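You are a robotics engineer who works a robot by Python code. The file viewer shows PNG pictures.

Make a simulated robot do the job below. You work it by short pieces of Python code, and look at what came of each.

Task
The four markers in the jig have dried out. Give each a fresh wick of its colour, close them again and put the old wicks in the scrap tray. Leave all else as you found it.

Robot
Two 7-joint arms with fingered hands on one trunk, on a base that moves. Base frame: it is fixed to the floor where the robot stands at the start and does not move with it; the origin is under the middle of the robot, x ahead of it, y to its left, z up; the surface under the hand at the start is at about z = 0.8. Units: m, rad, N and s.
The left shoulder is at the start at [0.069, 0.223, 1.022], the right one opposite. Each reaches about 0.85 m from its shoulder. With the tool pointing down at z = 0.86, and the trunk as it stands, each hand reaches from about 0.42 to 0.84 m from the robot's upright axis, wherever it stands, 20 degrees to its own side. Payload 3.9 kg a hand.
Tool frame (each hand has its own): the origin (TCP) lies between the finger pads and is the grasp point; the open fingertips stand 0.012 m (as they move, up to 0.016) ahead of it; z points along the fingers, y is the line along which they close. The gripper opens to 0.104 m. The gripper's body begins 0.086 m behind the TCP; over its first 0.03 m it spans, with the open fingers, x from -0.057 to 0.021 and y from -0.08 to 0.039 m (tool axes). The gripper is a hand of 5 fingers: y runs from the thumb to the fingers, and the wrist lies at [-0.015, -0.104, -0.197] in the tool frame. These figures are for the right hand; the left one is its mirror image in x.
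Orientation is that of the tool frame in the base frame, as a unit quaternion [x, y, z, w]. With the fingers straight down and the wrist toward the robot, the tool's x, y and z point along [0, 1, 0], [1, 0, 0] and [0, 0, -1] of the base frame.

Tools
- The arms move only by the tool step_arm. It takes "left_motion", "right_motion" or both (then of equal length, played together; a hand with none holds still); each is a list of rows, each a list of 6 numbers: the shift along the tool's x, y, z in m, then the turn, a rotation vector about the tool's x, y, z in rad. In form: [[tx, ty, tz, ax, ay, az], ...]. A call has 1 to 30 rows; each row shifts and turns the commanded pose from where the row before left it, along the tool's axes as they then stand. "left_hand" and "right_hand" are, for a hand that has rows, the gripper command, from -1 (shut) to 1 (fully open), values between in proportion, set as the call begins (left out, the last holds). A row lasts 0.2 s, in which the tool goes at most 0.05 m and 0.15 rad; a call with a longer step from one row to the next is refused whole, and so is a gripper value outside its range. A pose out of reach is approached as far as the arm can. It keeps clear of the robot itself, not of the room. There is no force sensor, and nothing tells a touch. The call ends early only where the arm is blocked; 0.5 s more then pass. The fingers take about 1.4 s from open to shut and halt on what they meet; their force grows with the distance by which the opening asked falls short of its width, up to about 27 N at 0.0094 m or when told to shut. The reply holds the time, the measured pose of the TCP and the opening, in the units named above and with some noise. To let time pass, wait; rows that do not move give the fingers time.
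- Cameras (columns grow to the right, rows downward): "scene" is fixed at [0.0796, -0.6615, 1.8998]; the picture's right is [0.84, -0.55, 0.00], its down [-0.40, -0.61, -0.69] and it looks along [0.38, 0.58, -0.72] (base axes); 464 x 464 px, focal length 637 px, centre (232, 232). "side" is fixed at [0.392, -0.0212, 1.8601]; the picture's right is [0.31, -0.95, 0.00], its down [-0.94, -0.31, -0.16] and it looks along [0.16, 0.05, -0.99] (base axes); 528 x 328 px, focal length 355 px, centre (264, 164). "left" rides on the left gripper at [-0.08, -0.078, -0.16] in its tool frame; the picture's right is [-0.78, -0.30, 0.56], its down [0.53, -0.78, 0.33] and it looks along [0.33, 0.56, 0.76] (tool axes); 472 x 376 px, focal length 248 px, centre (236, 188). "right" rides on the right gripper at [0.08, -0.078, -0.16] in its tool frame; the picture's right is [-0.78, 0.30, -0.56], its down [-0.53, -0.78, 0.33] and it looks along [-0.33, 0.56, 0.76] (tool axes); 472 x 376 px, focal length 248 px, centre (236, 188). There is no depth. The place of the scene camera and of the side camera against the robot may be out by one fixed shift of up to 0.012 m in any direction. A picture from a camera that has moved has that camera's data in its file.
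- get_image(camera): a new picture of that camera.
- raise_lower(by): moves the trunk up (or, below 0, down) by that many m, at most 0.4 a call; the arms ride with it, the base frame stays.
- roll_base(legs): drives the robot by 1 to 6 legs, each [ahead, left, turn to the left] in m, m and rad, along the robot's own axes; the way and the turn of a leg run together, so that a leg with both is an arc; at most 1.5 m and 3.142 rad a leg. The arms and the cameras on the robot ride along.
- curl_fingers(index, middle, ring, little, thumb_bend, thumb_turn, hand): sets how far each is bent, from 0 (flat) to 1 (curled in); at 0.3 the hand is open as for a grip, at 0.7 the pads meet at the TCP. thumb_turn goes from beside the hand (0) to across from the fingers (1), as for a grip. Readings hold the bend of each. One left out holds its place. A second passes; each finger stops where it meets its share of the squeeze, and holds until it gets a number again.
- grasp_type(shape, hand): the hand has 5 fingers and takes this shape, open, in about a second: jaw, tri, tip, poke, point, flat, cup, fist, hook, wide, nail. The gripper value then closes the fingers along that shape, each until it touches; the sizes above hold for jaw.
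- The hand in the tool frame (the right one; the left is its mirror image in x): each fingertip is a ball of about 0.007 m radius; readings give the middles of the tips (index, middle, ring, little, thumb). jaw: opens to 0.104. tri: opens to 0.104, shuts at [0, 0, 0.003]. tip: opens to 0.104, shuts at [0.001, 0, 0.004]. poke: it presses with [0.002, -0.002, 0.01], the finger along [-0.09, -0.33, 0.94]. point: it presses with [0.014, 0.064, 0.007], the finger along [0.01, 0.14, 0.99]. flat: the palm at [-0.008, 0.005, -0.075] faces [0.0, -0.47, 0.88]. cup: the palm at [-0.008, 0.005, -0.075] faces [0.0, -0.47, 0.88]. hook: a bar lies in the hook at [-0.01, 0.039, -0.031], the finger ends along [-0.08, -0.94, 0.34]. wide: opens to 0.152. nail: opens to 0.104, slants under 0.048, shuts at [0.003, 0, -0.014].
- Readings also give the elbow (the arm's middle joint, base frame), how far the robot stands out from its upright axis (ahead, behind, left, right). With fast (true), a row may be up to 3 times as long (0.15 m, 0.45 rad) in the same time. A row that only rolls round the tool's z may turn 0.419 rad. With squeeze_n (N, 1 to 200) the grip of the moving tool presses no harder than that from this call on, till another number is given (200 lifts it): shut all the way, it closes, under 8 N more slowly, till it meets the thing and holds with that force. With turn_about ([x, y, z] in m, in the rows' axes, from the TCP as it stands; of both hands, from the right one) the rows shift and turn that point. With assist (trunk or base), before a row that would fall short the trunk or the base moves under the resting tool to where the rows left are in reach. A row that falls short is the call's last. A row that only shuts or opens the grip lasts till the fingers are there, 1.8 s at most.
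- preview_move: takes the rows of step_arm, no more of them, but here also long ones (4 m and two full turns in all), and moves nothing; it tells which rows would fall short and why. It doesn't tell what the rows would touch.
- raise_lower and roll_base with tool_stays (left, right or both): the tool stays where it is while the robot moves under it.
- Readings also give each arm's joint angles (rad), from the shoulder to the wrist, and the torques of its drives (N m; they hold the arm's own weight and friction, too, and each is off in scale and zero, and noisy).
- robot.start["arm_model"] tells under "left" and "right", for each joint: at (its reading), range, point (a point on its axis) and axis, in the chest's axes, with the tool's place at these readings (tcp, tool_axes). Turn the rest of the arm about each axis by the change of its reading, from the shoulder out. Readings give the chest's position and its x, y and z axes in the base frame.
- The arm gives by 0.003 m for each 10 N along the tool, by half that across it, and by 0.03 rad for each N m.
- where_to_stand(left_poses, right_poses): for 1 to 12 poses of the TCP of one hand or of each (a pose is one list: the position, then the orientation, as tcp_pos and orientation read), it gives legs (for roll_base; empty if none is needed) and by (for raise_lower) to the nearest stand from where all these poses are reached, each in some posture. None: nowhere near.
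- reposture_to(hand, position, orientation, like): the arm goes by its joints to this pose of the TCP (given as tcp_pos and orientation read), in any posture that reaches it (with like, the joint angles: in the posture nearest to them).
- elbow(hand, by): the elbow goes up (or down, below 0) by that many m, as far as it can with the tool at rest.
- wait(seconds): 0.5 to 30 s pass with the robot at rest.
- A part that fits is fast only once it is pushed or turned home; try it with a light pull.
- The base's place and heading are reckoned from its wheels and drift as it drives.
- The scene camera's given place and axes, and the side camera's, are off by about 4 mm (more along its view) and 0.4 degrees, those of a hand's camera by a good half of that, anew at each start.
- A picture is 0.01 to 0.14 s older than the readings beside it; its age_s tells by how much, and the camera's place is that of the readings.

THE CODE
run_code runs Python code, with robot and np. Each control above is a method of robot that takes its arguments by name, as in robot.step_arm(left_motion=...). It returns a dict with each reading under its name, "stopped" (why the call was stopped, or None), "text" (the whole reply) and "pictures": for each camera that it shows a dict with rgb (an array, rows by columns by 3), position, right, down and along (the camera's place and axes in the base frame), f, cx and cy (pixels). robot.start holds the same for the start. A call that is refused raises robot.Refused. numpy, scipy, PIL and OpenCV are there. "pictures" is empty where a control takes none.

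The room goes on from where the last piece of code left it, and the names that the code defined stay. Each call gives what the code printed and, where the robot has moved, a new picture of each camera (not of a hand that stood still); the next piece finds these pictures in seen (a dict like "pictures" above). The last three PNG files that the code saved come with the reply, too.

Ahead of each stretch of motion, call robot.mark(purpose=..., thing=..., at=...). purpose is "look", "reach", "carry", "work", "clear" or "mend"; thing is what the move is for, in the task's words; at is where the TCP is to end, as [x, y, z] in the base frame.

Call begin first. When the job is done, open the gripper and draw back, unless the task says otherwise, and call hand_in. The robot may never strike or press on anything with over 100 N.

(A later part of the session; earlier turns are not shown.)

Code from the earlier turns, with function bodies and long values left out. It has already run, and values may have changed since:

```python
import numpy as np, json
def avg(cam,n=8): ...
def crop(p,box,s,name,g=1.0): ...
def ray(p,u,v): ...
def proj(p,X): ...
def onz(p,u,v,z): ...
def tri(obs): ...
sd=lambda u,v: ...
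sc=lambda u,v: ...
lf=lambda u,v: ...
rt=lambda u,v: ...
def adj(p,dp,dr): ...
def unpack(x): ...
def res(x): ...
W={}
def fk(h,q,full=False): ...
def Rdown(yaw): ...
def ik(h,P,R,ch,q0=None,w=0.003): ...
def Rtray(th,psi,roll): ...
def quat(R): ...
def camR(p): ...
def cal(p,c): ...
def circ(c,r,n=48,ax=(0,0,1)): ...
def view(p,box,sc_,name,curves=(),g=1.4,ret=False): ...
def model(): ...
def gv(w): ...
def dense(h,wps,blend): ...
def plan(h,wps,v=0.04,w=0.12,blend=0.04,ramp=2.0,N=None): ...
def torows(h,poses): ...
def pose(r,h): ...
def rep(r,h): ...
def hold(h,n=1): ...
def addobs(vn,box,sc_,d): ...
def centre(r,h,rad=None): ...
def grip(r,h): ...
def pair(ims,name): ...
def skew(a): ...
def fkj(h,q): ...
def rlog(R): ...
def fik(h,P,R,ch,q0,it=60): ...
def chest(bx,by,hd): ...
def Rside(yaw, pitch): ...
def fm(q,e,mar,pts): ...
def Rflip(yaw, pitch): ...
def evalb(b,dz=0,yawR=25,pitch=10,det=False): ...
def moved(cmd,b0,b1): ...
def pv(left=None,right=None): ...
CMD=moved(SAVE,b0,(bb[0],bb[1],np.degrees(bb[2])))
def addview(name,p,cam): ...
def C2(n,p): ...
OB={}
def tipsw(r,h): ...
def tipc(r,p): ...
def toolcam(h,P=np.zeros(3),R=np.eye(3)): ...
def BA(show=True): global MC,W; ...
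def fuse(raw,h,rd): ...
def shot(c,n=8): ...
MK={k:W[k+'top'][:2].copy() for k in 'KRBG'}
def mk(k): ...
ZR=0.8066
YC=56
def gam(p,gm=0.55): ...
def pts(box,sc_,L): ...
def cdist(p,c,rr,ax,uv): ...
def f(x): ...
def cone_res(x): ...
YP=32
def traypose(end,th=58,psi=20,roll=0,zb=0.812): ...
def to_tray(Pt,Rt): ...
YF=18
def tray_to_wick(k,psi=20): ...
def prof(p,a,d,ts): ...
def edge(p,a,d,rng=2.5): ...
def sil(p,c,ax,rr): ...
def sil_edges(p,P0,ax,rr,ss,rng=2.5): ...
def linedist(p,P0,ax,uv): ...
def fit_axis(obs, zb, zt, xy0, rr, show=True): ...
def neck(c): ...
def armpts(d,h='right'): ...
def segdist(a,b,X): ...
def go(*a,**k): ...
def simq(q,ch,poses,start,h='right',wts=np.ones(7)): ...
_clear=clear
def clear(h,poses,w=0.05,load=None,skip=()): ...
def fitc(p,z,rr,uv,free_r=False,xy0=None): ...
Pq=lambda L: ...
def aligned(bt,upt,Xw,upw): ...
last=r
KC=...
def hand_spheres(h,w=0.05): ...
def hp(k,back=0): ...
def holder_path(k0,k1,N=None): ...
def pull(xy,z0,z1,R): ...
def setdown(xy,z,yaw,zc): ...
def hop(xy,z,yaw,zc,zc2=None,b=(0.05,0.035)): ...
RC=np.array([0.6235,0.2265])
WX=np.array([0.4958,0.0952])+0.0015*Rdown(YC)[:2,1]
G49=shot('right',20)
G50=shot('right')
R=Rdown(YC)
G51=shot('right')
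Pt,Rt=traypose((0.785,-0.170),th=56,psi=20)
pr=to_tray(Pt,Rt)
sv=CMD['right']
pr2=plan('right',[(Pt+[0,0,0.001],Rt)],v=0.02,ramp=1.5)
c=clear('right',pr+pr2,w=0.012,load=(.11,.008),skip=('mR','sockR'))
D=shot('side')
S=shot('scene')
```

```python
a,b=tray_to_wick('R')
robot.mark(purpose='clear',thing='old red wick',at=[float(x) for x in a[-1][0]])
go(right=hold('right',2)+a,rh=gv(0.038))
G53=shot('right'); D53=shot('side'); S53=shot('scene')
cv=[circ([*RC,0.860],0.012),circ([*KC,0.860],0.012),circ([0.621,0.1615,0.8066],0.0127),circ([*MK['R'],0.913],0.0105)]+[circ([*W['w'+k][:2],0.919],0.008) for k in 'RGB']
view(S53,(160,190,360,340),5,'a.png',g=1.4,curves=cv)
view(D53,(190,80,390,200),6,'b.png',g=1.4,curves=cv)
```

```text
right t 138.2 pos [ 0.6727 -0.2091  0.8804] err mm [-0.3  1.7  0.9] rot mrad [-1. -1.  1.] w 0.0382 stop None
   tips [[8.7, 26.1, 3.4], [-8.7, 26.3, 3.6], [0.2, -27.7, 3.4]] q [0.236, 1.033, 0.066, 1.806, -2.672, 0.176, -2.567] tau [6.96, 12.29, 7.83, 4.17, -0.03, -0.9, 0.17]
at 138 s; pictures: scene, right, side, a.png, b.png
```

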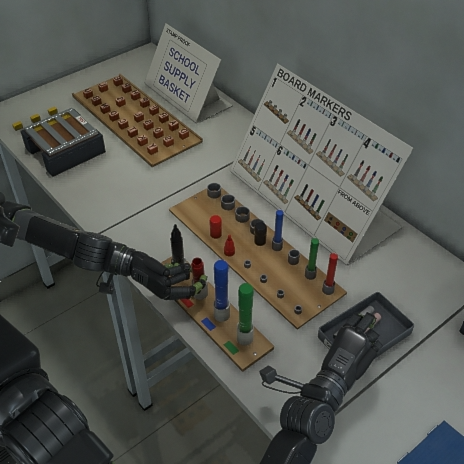

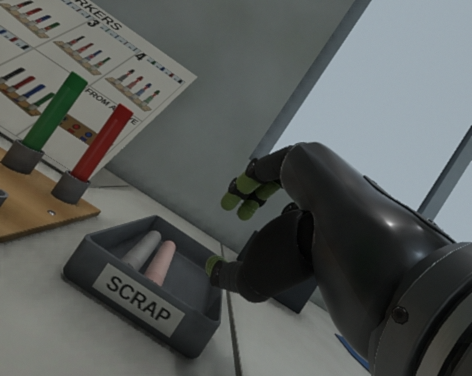

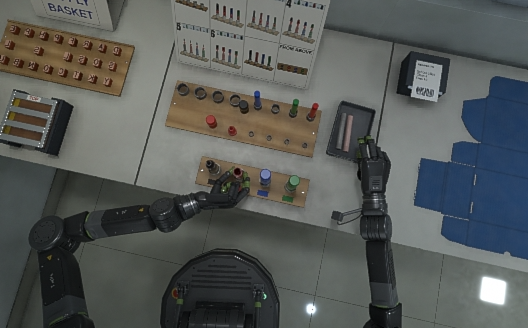

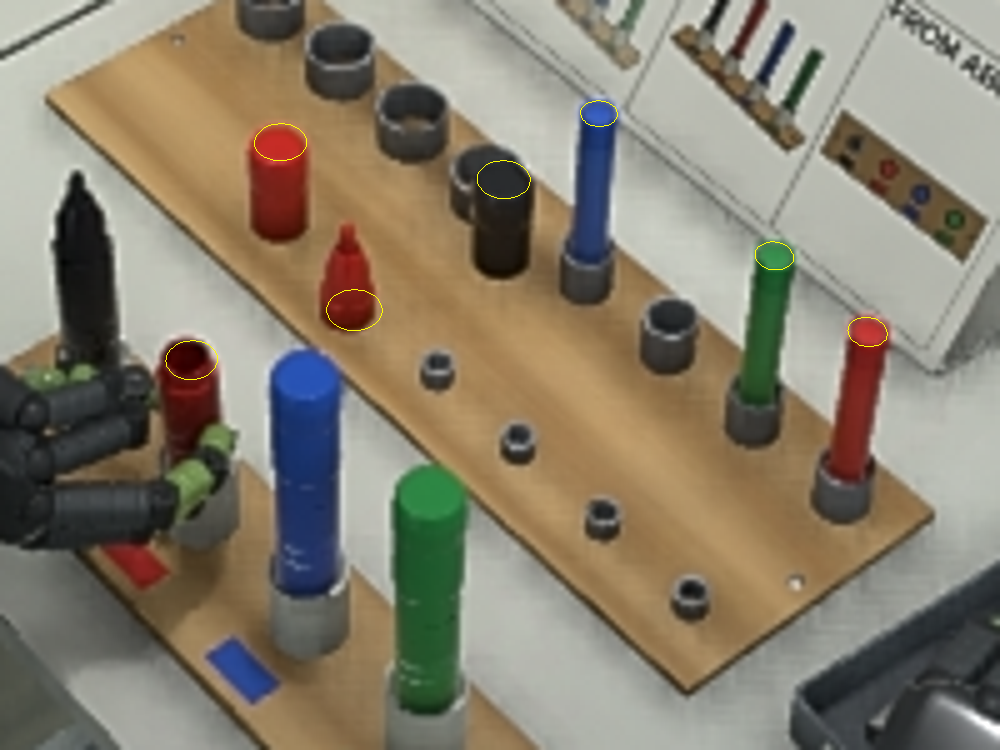

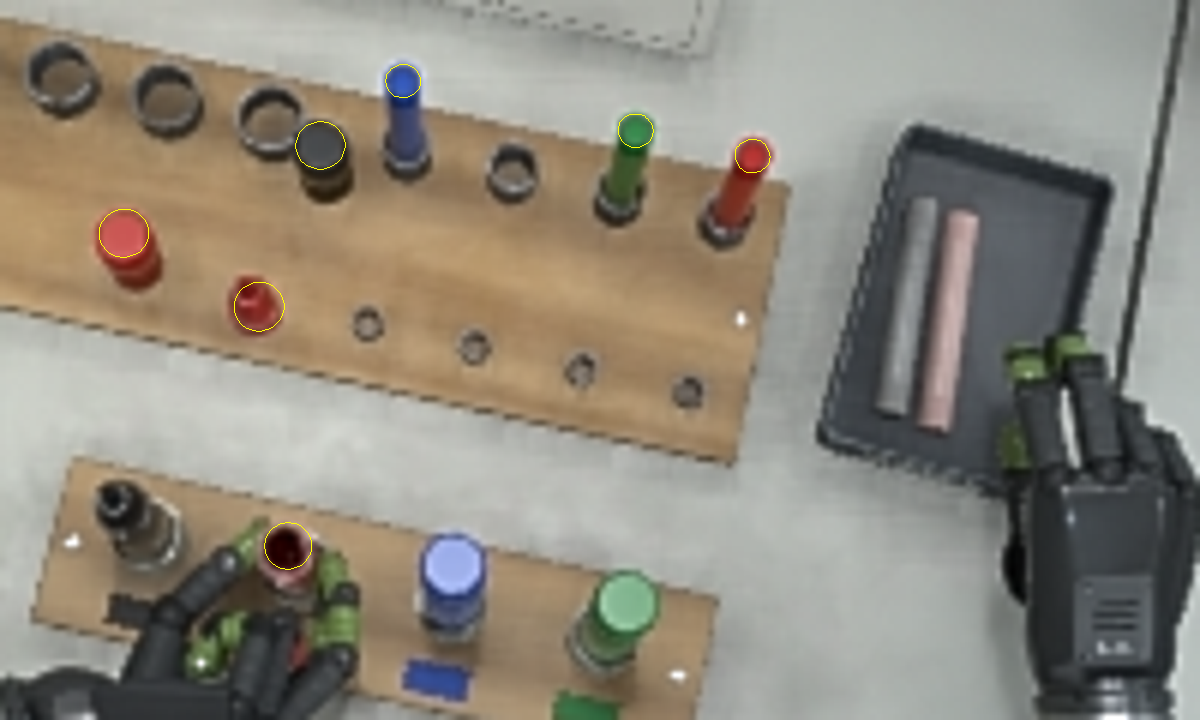

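```python
OB['cone']=(0.6195,0.1635,0.008,0.865)
w=W['wR'][:2]+0.001*Rdown(YF)[:2,1]+np.array([0.001,-0.001])
b=plan('right',[((0.672,-0.17,0.965),Rtray(35,20,0)),((*w,0.992),Rdown(YF)),((*w,0.94),None)],blend=[0.05,0.027],w=0.13)
c=clear('right',b,w=0.038)
assert c>0.012
robot.mark(purpose='reach',thing='fresh red wick',at=[*map(float,w),0.916])
go(right=b)
G54=shot('right')
view(gam(G54),(130,140,330,340),4,'a.png',g=1.0,curves=[circ([*W['wR'][:2],0.919],0.008)])
```

```text
right 11 rows; nearest: [('wR', 17, 'row', 10, 's', 20), ('trF10', 22, 'row', 0, 's', 24), ('trF11', 22, 'row', 0, 's', 24), ('trR0', 22, 'row', 0, 's', 24)]
   forearm 92 mm from G (row 10), table 66 mm; end elbow [ 0.408 -0.222  0.994] margin 0.06 j7
right t 140.8 pos [ 0.7358 -0.0486  0.9414] err mm [0.6 0.6 1.4] rot mrad [ 0.  0. -0.] w 0.0382 stop None
   tips [[8.7, 26.1, 3.4], [-8.7, 26.3, 3.6], [0.2, -27.7, 3.4]] q [1.63, 0.567, -0.78, 1.073, -2.244, 1.475, -2.908] tau [17.51, 1.08, 5.64, 3.55, -0.1, -0.73, 0.13]
at 141 s; pictures: scene, right, side, a.png
```

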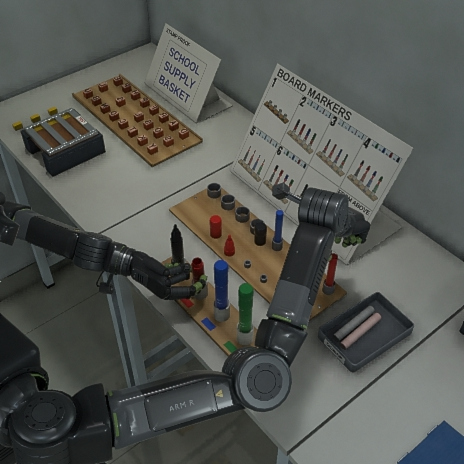

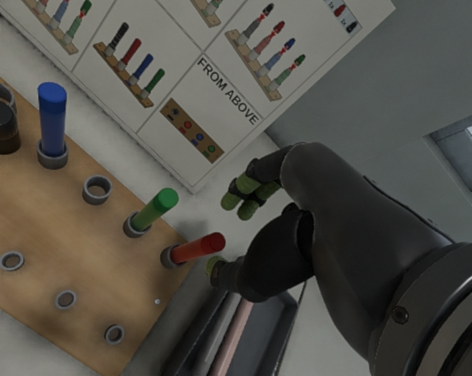

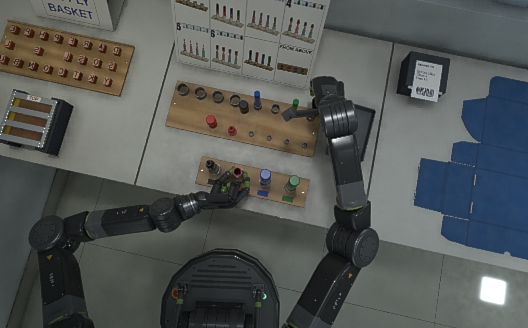

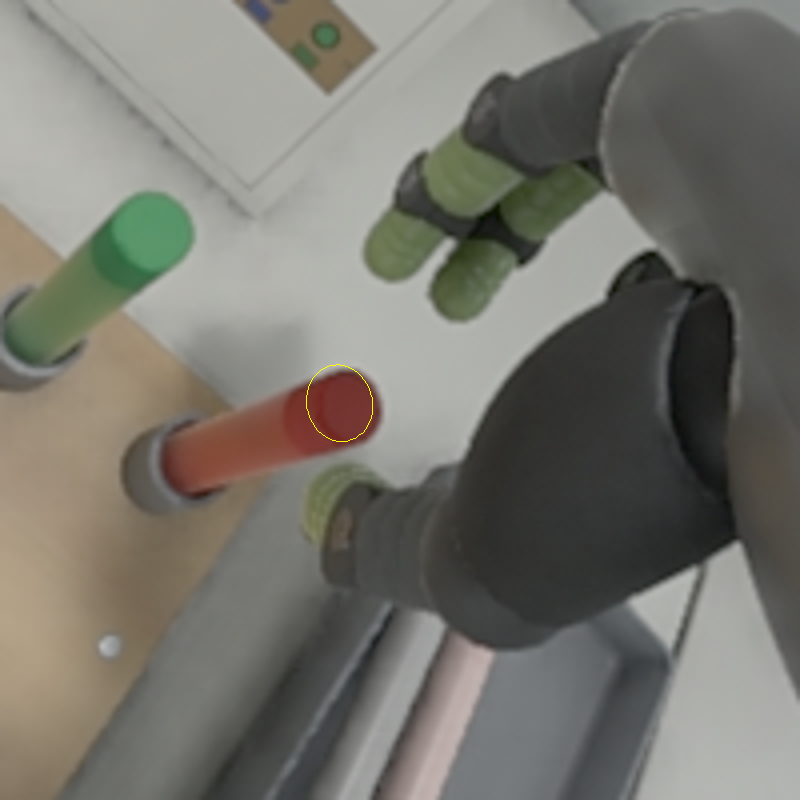

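```python
t=onz(G54['tool'],217.1,242.0,0.0215); print(t)
p,R=CMD['right']
FW=(p+R@np.r_[t[:2]-[0,-0.001],0])[:2]; print(FW,FW-W['wR'][:2])
pr=[(np.r_[FW,z],R) for z in (0.932,0.921,0.916)]
clear('right',pr,w=0.038,skip=('wR',))
sv=CMD['right']; CMD['right']=list(pr[-1])
def carry_wick(xy):
    p,R=CMD['right']
    up=[(np.r_[p[:2],z],R) for z in (0.922,0.934,0.952)]
    sv=CMD['right']; CMD['right']=list(up[-1])
    mid=0.5*(p[:2]+np.array(xy))
    b=plan('right',[((*p[:2],1.015),R),((*mid,1.06),Rdown(0.5*(YF+YC))),((*xy,1.06),Rdown(YC)),((*xy,1.03),None)],blend=[0.03,0.05,0.02],ramp=1.5)
    CMD['right']=sv
    return up+b
pc=carry_wick(WX); CMD['right']=sv
clear('right',pr+pc+[(np.r_[WX,z],Rdown(YC)) for z in (1.0,0.96,0.926)],w=0.012,skip=('wR','mR','sockR'))
CMD['right']=list(pr[-1]); _clear('right',pc,0.012,(.11,.008),('wR',)); CMD['right']=sv
print(last['right_elbow'])
```

```text
[-0.0015 -0.0024  0.0215]
[ 0.7343 -0.0511] [ 0.0011 -0.0026]
right 3 rows; nearest: [('wG', 35, 'row', 1, 's', 0), ('card', 66, 'row', 2, 's', 14), ('trL7', 97, 'row', 2, 's', 20), ('trL8', 97, 'row', 2, 's', 20)]
   forearm 92 mm from G (row 2), table 133 mm; end elbow [ 0.404 -0.232  0.98 ] margin 0.10 j7
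right 20 rows; nearest: [('mB', 25, 'row', 19, 's', 59), ('mK', 27, 'row', 19, 's', 4), ('wG', 33, 'row', 2, 's', 1), ('card', 71, 'row', 2, 's', 14)]
   forearm 66 mm from G (row 19), table 87 mm; end elbow [ 0.396 -0.222  0.931] margin 0.04 j7
right 14 rows; nearest: [('mR', 3, 'row', 13, 's', 91), ('table', 5, 'row', 0, 's', 91), ('wG', 30, 'row', 5, 's', 91), ('mB', 38, 'row', 11, 's', 90)]
[0.4053, -0.2285, 0.9946]
at 141 s; pictures: none, as the robot has not moved
```

```python
robot.mark(purpose='reach',thing='fresh red wick',at=[*map(float,FW),0.916])
go(right=pr,quiet=True)
go(right=hold('right'),rh=-1,sq=9); grip(last,'right')
G55=shot('right')
view(gam(G55),(130,140,330,340),4,'a.png',g=1.0)
```

```text
right t 143.3 pos [ 0.7346 -0.0503  0.9178] err mm [0.3 0.8 1.8] rot mrad [ 0. -3. -0.] w 0.0039 stop None
   tips [[9.0, 8.0, 4.9], [-8.7, 10.5, 4.5], [0.0, -15.3, 4.2]] q [1.574, 0.579, -0.757, 1.108, -2.264, 1.454, -2.901] tau [17.52, -0.06, 6.06, 3.01, -0.12, -0.5, 0.1]
   centre in tool mm [-1.4 -1.4] dia 14.0 world [ 0.7334 -0.0528  0.916 ]
at 143 s; pictures: scene, right, side, a.png
```

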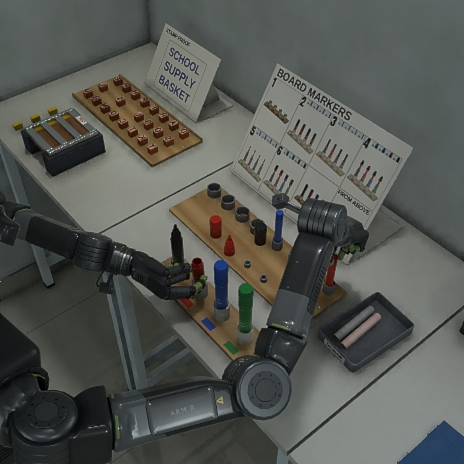

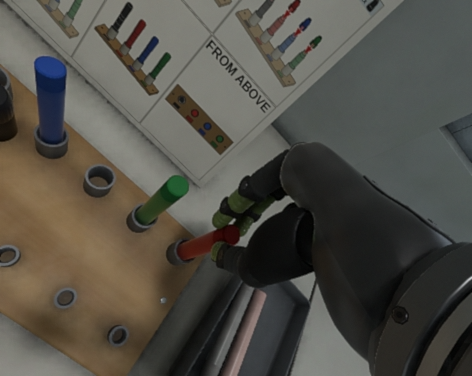

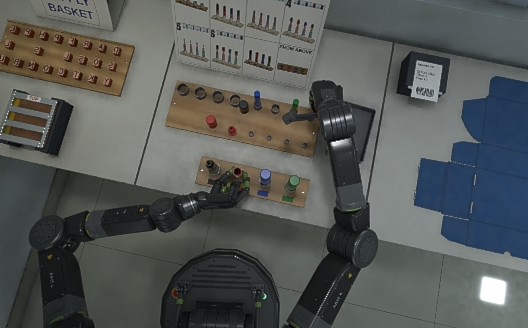

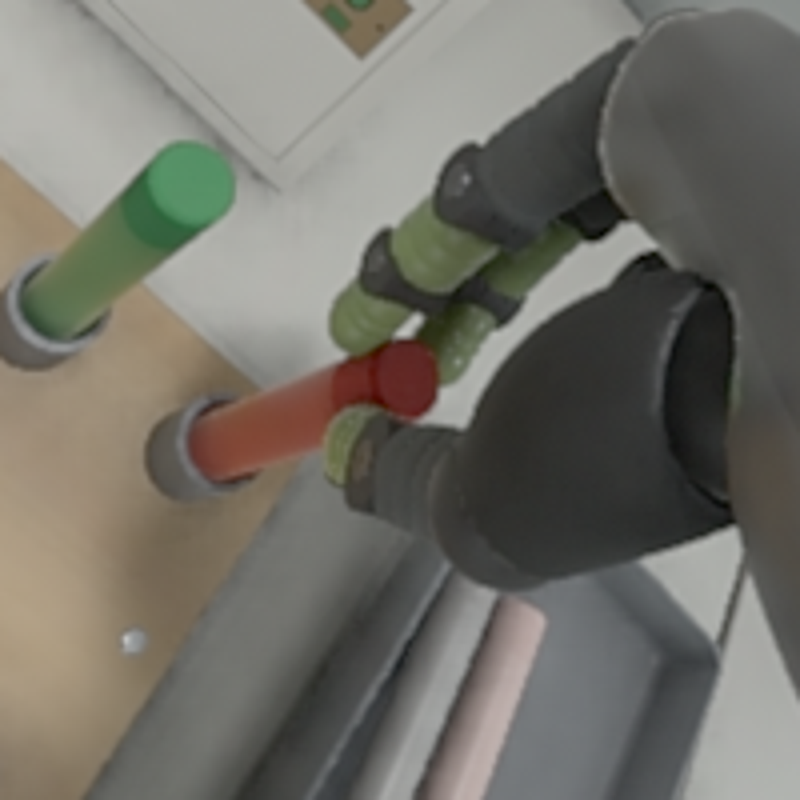

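```python
OB.pop('wR'); OB['sockwR']=(*W['wR'][:2],0.012,0.837)
pc=carry_wick(WX)
c=clear('right',pc,w=0.012,load=(.11,.008),skip=('sockwR','mR'))
assert c>0.012
robot.mark(purpose='carry',thing='fresh red wick',at=[*map(float,WX),0.9275])
go(right=pc); grip(last,'right')
G56=shot('right'); S56=shot('scene')
b=(150,220,210,280)
pair([view(gam(G51),b,10,'',g=1.0,ret=True),view(gam(G56),b,10,'',g=1.0,ret=True)],'a.png')
view(gam(S56),(178,235,218,285),14,'b.png',g=1.0)
```

```text
right 14 rows; nearest: [('table', 5, 'row', 0, 's', 91), ('wG', 30, 'row', 5, 's', 91), ('mB', 38, 'row', 11, 's', 90), ('mK', 58, 'row', 12, 's', 89)]
   forearm 86 mm from G (row 13), table 136 mm; end elbow [ 0.415 -0.187  1.   ] margin 0.03 j7
right t 147.5 pos [0.4955 0.0965 1.0284] err mm [-1.1  0.1 -1.6] rot mrad [ 4. -1. -1.] w 0.0056 stop None
   tips [[9.0, 7.3, 5.3], [-7.6, 10.2, 4.1], [0.2, -13.7, 2.9]] q [1.761, 0.567, -0.843, 1.747, -1.749, 1.688, -2.752] tau [14.81, 0.05, 6.58, -0.06, -0.19, -0.68, 0.11]
   centre in tool mm [-1.  -0.9] dia 11.8 world [0.497  0.0952 1.03  ]
at 147 s; pictures: scene, right, side, a.png, b.png
```

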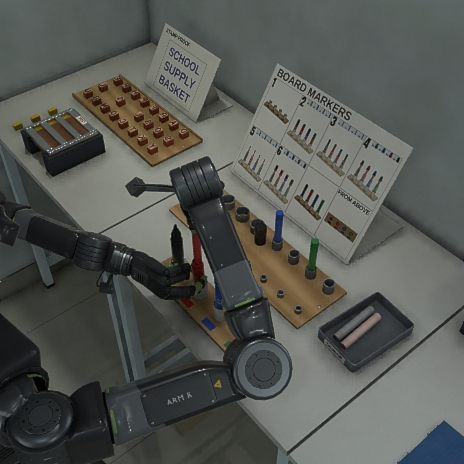

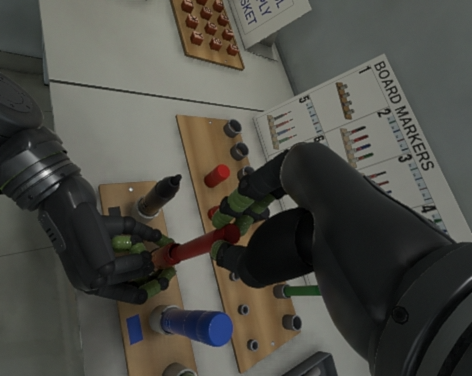

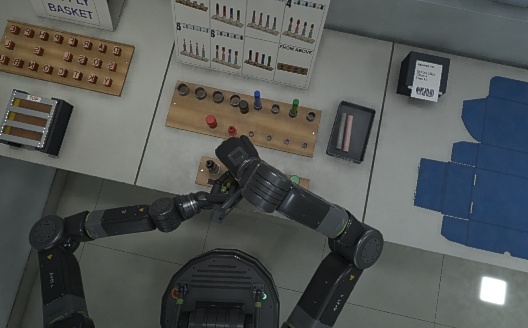

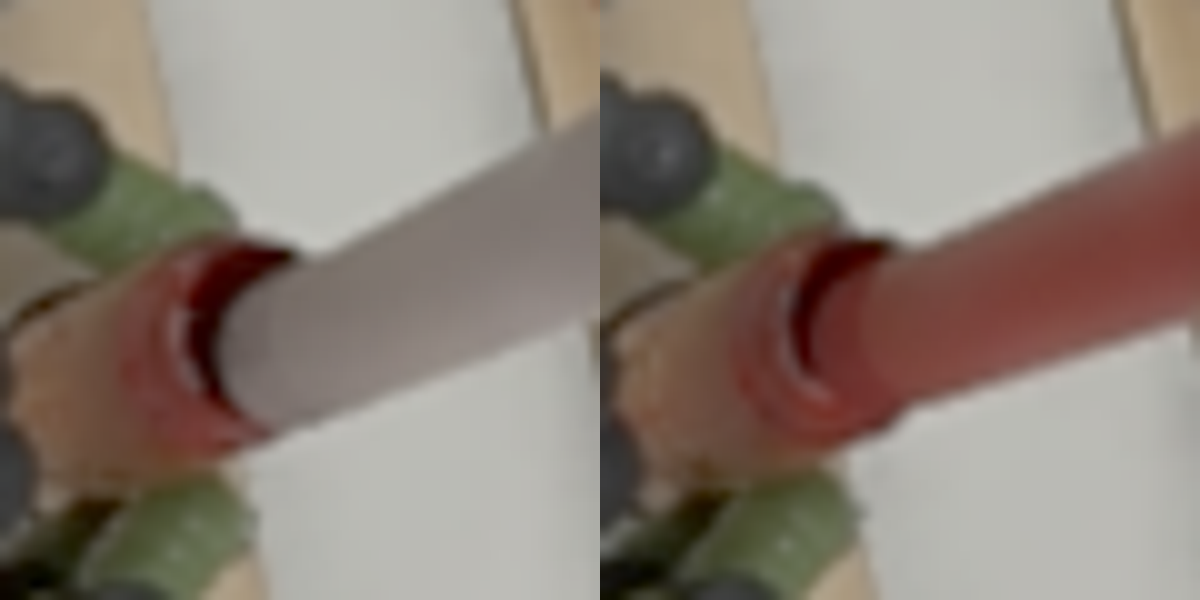

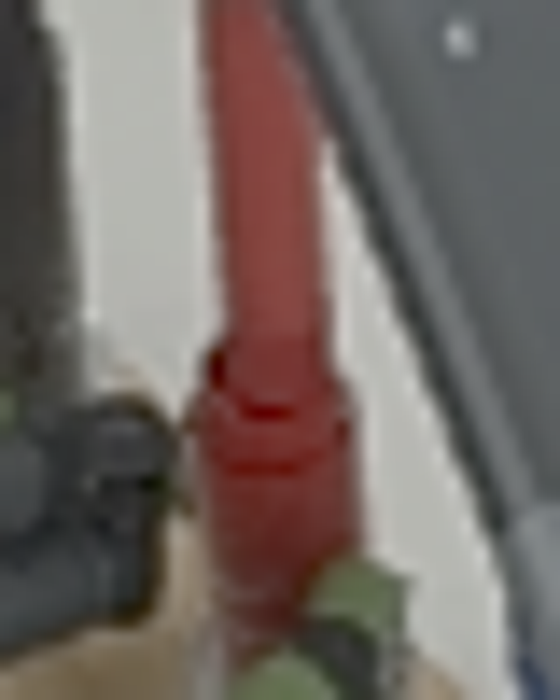

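```python
b=(160,235,195,270); T=G56['tool']
q=dict(T); a=np.asarray(T['rgb']).astype(float); q['rgb']=np.dstack([a[...,0]*2]*3)
wb,_,e1=fitc(T,0.111,0.0078,pts((150,220),10,[(212,340),(220,310),(240,285),(270,265),(225,375),(250,398),(300,412)]))
bo,_,e2=fitc(T,0.1158,0.009,pts((150,220),10,[(193,330),(200,290),(220,260),(260,243),(290,245),(203,372),(230,400)]))
print(wb,e1,bo,e2)
cv=[circ([*wb,0.111],0.0078),circ([*bo,0.1158],0.009)]
pair([view(q,b,20,'',g=1.0,ret=True),view(q,b,20,'',g=1.0,ret=True,curves=cv)],'a.png')
p,R=CMD['right']; wbw=p+R@np.r_[wb,0.111]; bow=p+R@np.r_[bo,0.1158]; print(wbw,bow)
a=np.asarray(S56['rgb']).astype(float); q2=dict(S56); q2['rgb']=np.dstack([a[...,0]*2]*3)
pair([view(q2,(183,245,213,280),20,'',g=1.0,ret=True),view(q2,(183,245,213,280),20,'',g=1.0,ret=True,curves=[circ(wbw,0.0078),circ(bow,0.009)])],'b.png')
```

```text
[-0.0019 -0.0002] 0.5164149524142653 [-0.0011  0.0018] 0.34312478691875364
[0.4981 0.0952 0.919 ] [0.4986 0.0973 0.9142]
at 147 s; pictures: a.png, b.png
```

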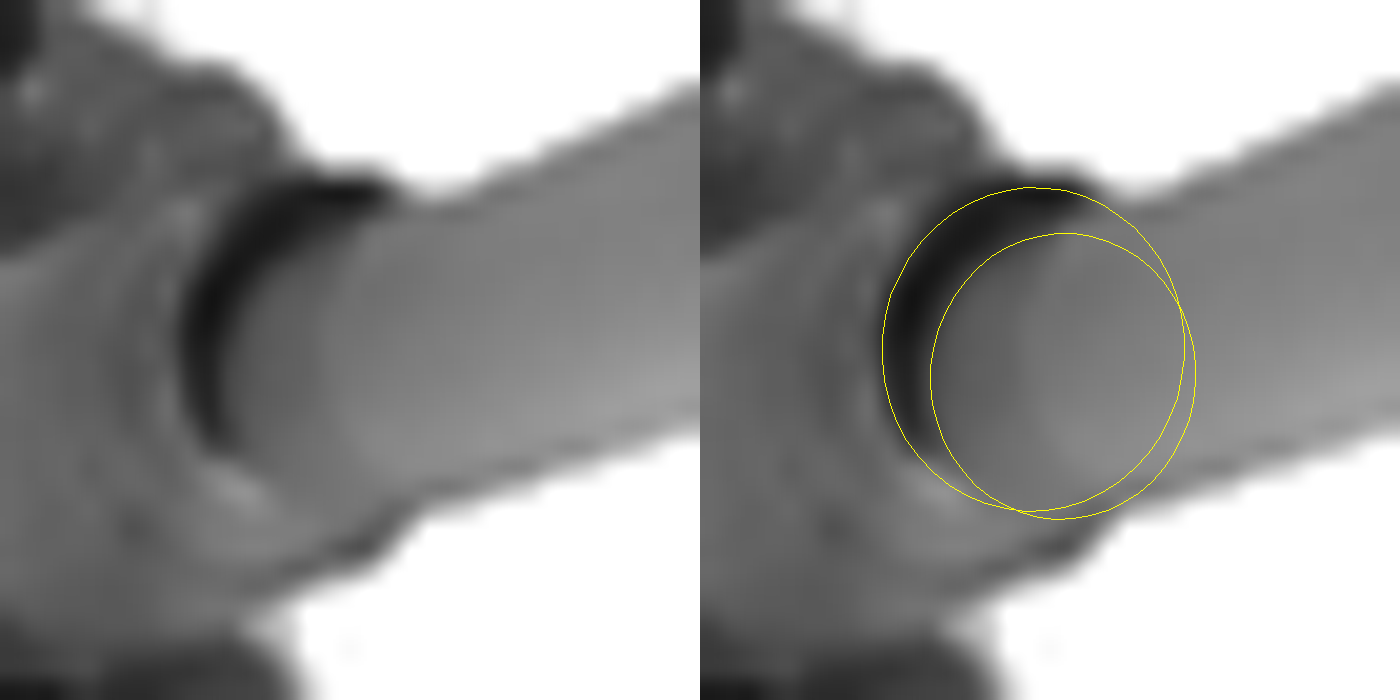

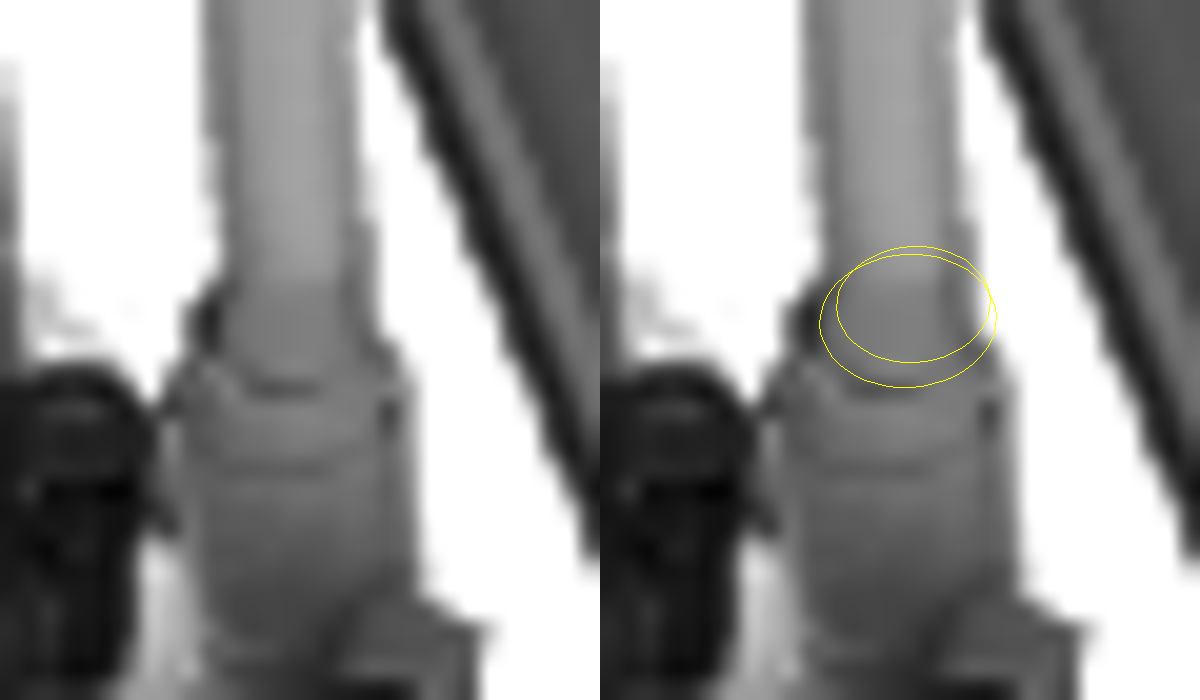

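```python
IX=WX+np.array([0.0002,0.0019]); R=Rdown(YC)
go(right=[(np.r_[IX,1.0285],R),(np.r_[IX,1.023],R),(np.r_[IX,1.016],R)])
G57=shot('right')
b=(150,220,210,280)
pair([view(gam(G56),b,10,'',g=1.0,ret=True),view(gam(G57),b,10,'',g=1.0,ret=True)],'a.png')
```

```text
right t 148.5 pos [0.4948 0.0976 1.0147] err mm [-2.  -0.7 -1.3] rot mrad [ 4. -1. -1.] w 0.0055 stop None
   tips [[9.0, 7.3, 5.3], [-7.6, 10.2, 4.1], [0.2, -13.7, 2.9]] q [1.735, 0.572, -0.853, 1.766, -1.766, 1.667, -2.747] tau [14.75, 0.45, 7.53, 0.35, -0.18, -0.73, 0.13]
at 149 s; pictures: scene, right, side, a.png
```

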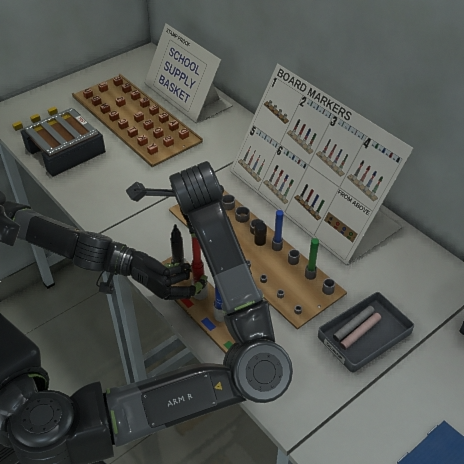

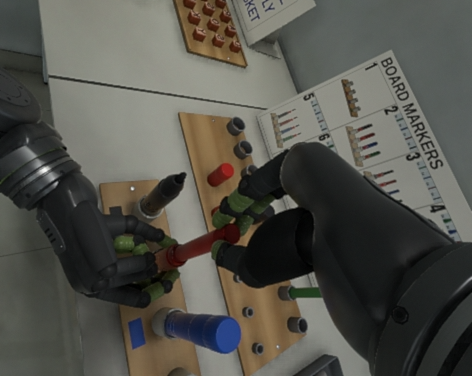

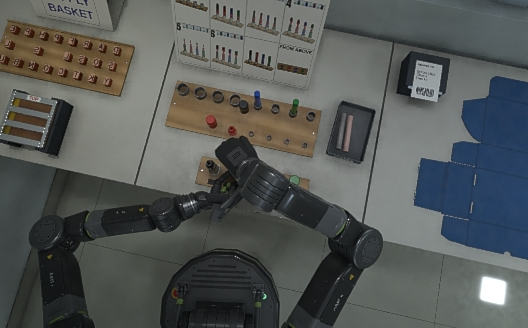

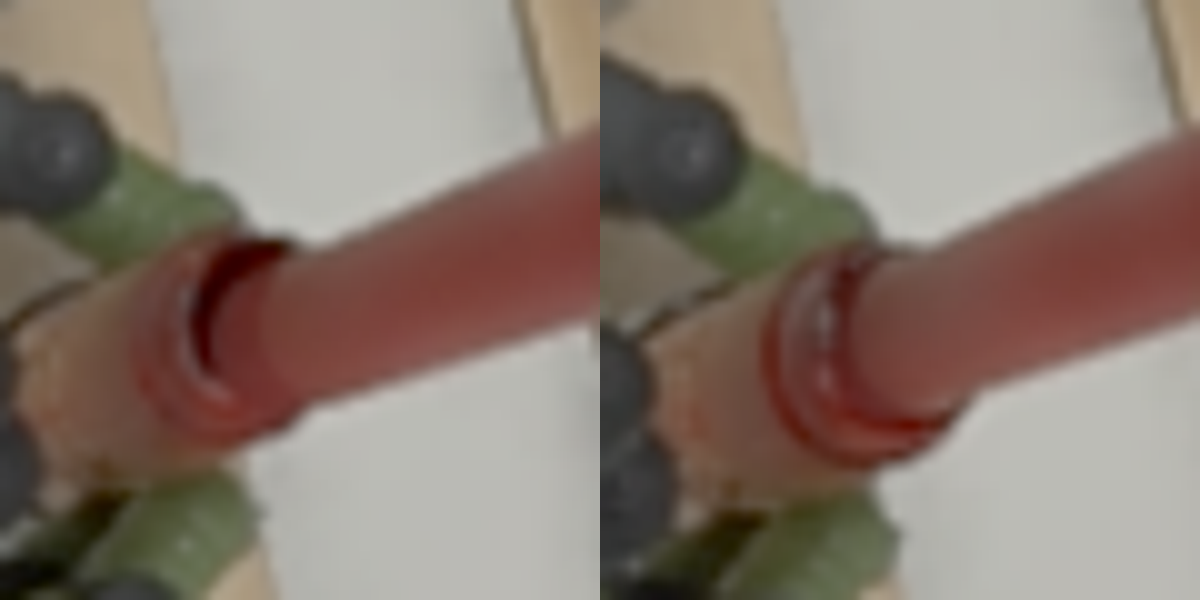

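```python
R=Rdown(YC); EX=np.array([0.4975,0.0978])
pr=[(np.r_[IX+(EX-IX)*min(1,(1.016-z)/0.06),z],R) for z in (1.006,0.99,0.97,0.952,0.939,0.931,0.927,0.925)]
c=clear('right',pr,w=0.012,skip=('mR','sockR')); assert c>0.012
go(right=pr)
G58=shot('right')
b=(180,190,280,290)
pair([view(gam(G50),b,7,'',g=1.0,ret=True),view(gam(G58),b,7,'',g=1.0,ret=True)],'a.png')
```

```text
right 8 rows; nearest: [('mK', 26, 'row', 6, 's', 4), ('mB', 27, 'row', 6, 's', 59), ('sockK', 76, 'row', 7, 's', 0), ('sockB', 81, 'row', 7, 's', 20)]
   forearm 82 mm from G (row 7), table 125 mm; end elbow [ 0.397 -0.25   0.969] margin 0.25 j7
right t 150.3 pos [0.4975 0.0974 0.9273] err mm [ 0.  -0.4  2.3] rot mrad [ 8. -7. -1.] w 0.0068 stop None
   tips [[9.0, 7.3, 5.3], [-9.1, 9.4, 4.0], [1.2, -15.6, 2.9]] q [1.545, 0.651, -0.911, 1.897, -1.88, 1.518, -2.738] tau [11.56, 0.62, 5.79, 0.33, -0.28, -0.36, 0.05]
at 150 s; pictures: scene, right, side, a.png
```

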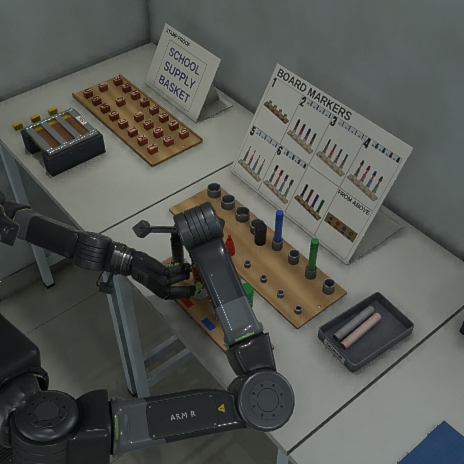

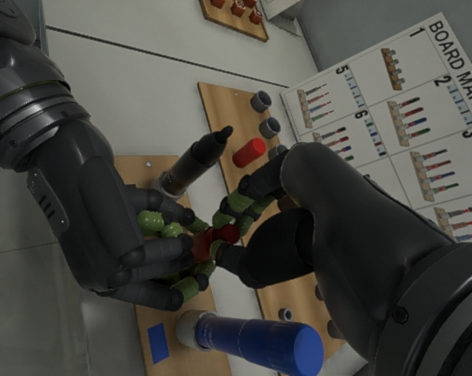

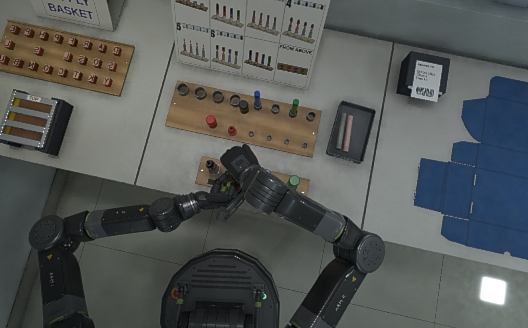

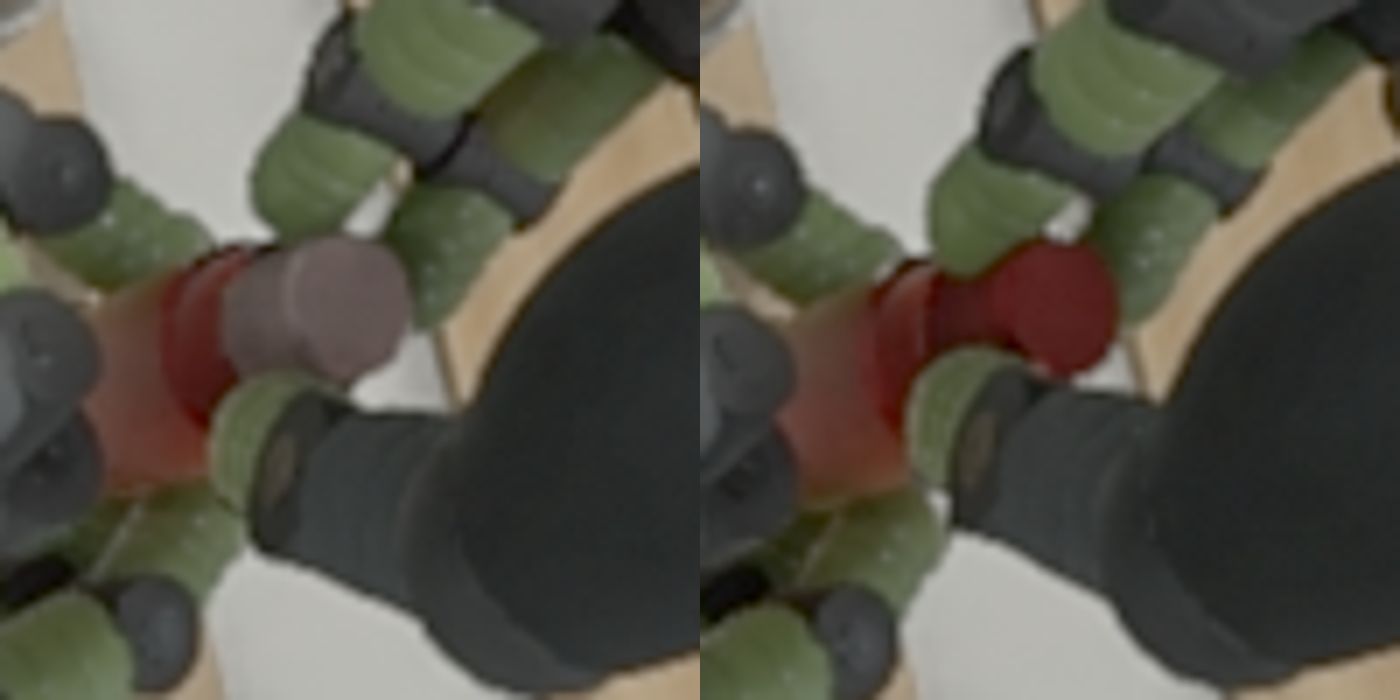

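```python
robot.mark(purpose='clear',thing='fresh red wick',at=[*map(float,EX),0.925])
go(right=hold('right'),rh=gv(0.040))
OB['mR']=(*MK['R'],0.0123,0.927)
G59=shot('right')
b=(180,190,280,290)
pair([view(gam(G49),b,7,'',g=1.0,ret=True),view(gam(G59),b,7,'',g=1.0,ret=True)],'a.png')
CN=np.array([0.6203,0.1625])
pr=hop(CN+0.001*Rdown(YP)[:2,1],0.88,YP,0.975,0.975,(0.03,0.06))
clear('right',pr+[(np.r_[CN,0.8325],Rdown(YP))],w=0.04,skip=('cone',))
```

```text
right t 152.1 pos [0.4963 0.098  0.9246] err mm [-1.2  0.2 -0.4] rot mrad [ 3. -3. -3.] w 0.0418 stop None
   tips [[8.3, 26.9, 4.1], [-8.7, 27.0, 3.4], [0.2, -28.1, 3.8]] q [1.541, 0.651, -0.913, 1.897, -1.881, 1.518, -2.74] tau [14.09, 0.08, 7.15, 1.16, -0.2, -0.76, 0.11]
right 10 rows; nearest: [('mR', 6, 'row', 0, 's', 20), ('mK', 17, 'row', 9, 's', 79), ('capK', 21, 'row', 9, 's', 14), ('cap', 22, 'row', 9, 's', 3)]
   forearm -9 mm from G (row 9), table 103 mm; end elbow [ 0.41  -0.167  0.951] margin 0.25 j7
at 152 s; pictures: scene, right, side, a.png
```

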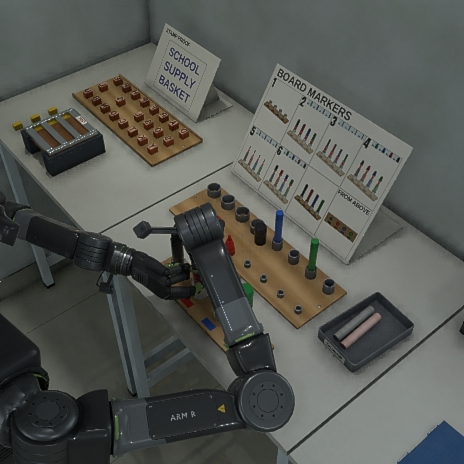

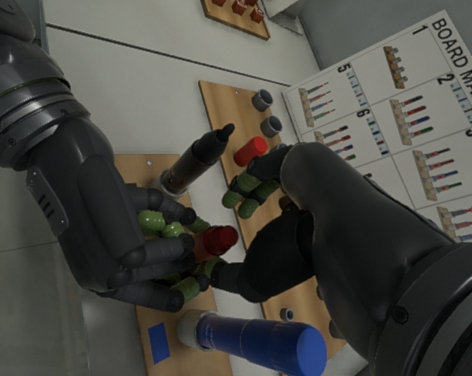

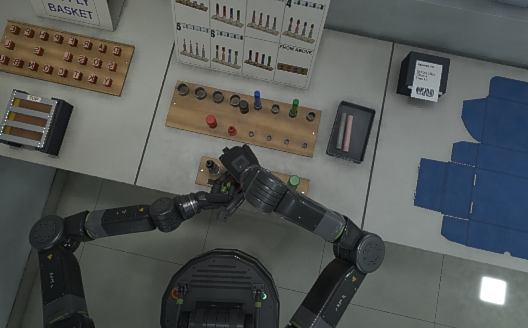

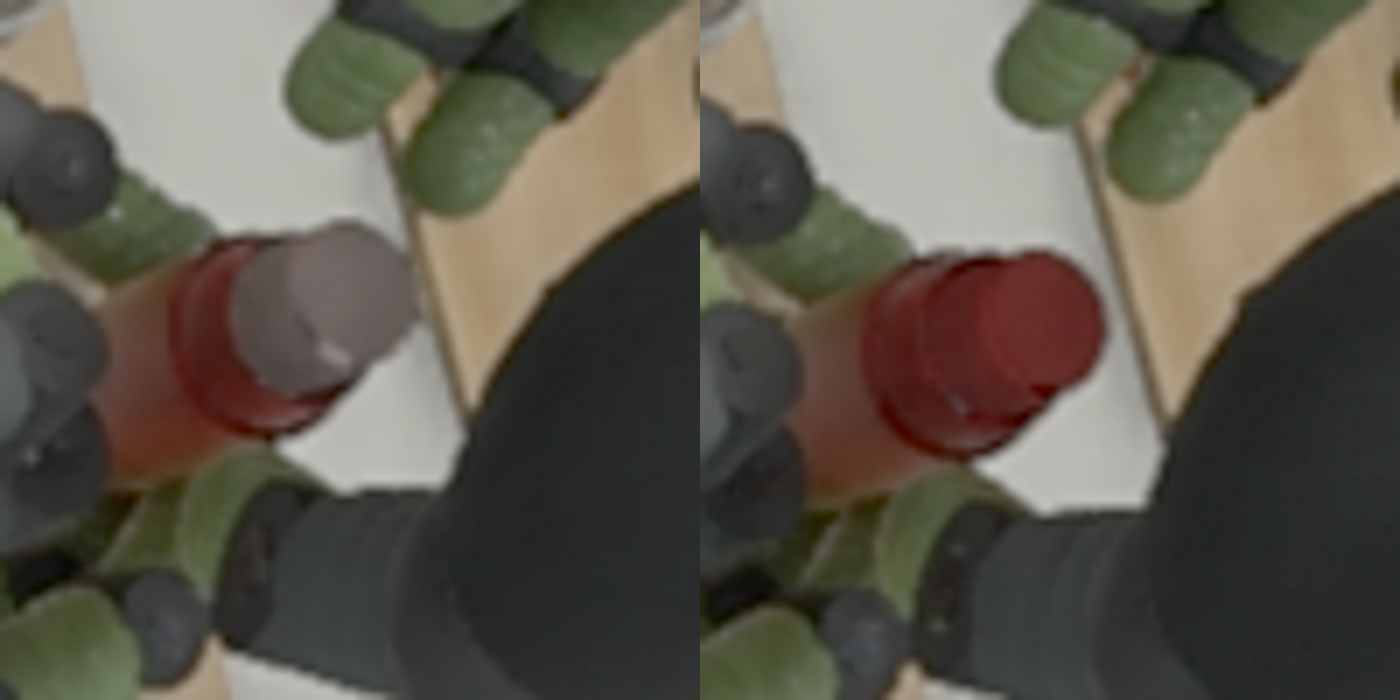

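```python
robot.mark(purpose='reach',thing='red cone with nib',at=[*map(float,CN),0.8325])
r=robot.elbow(hand='right',by=0.10); last=r; print(r['stopped'],r['right_elbow'],r['right_tcp_pos'])
assert not r['stopped']
pr=hop(CN+0.001*Rdown(YP)[:2,1],0.88,YP,0.975,0.975,(0.03,0.06))
c=clear('right',pr+[(np.r_[CN,0.8325],Rdown(YP))],w=0.04,skip=('cone',))
assert c>0.012
go(right=pr)
G60=shot('right')
view(gam(G60),(130,170,280,320),6,'a.png',g=1.0,curves=[circ([*CN,ZR],0.0127),circ([*CN,ZR+0.0125],0.0128),circ([*CN,ZR+0.043],0.0061)])
```

```text
None [0.3847, -0.2881, 1.0574] [0.4961, 0.098, 0.9248]
right 10 rows; nearest: [('mR', 6, 'row', 0, 's', 20), ('mK', 17, 'row', 9, 's', 79), ('capK', 21, 'row', 9, 's', 14), ('cap', 22, 'row', 9, 's', 3)]
   forearm 15 mm from B (row 9), table 181 mm; end elbow [ 0.416 -0.183  1.031] margin 0.29 j7
right t 155.6 pos [0.621  0.1634 0.8802] err mm [-0.1  0.4  0.2] rot mrad [-1. -2.  0.] w 0.0415 stop None
   tips [[8.3, 26.9, 4.1], [-8.7, 27.0, 3.4], [0.2, -28.1, 3.8]] q [1.89, 0.443, -1.553, 1.389, -1.908, 1.152, -2.403] tau [16.93, -0.28, 7.74, -0.22, -0.51, -0.43, 0.11]
at 156 s; pictures: scene, right, side, a.png
```

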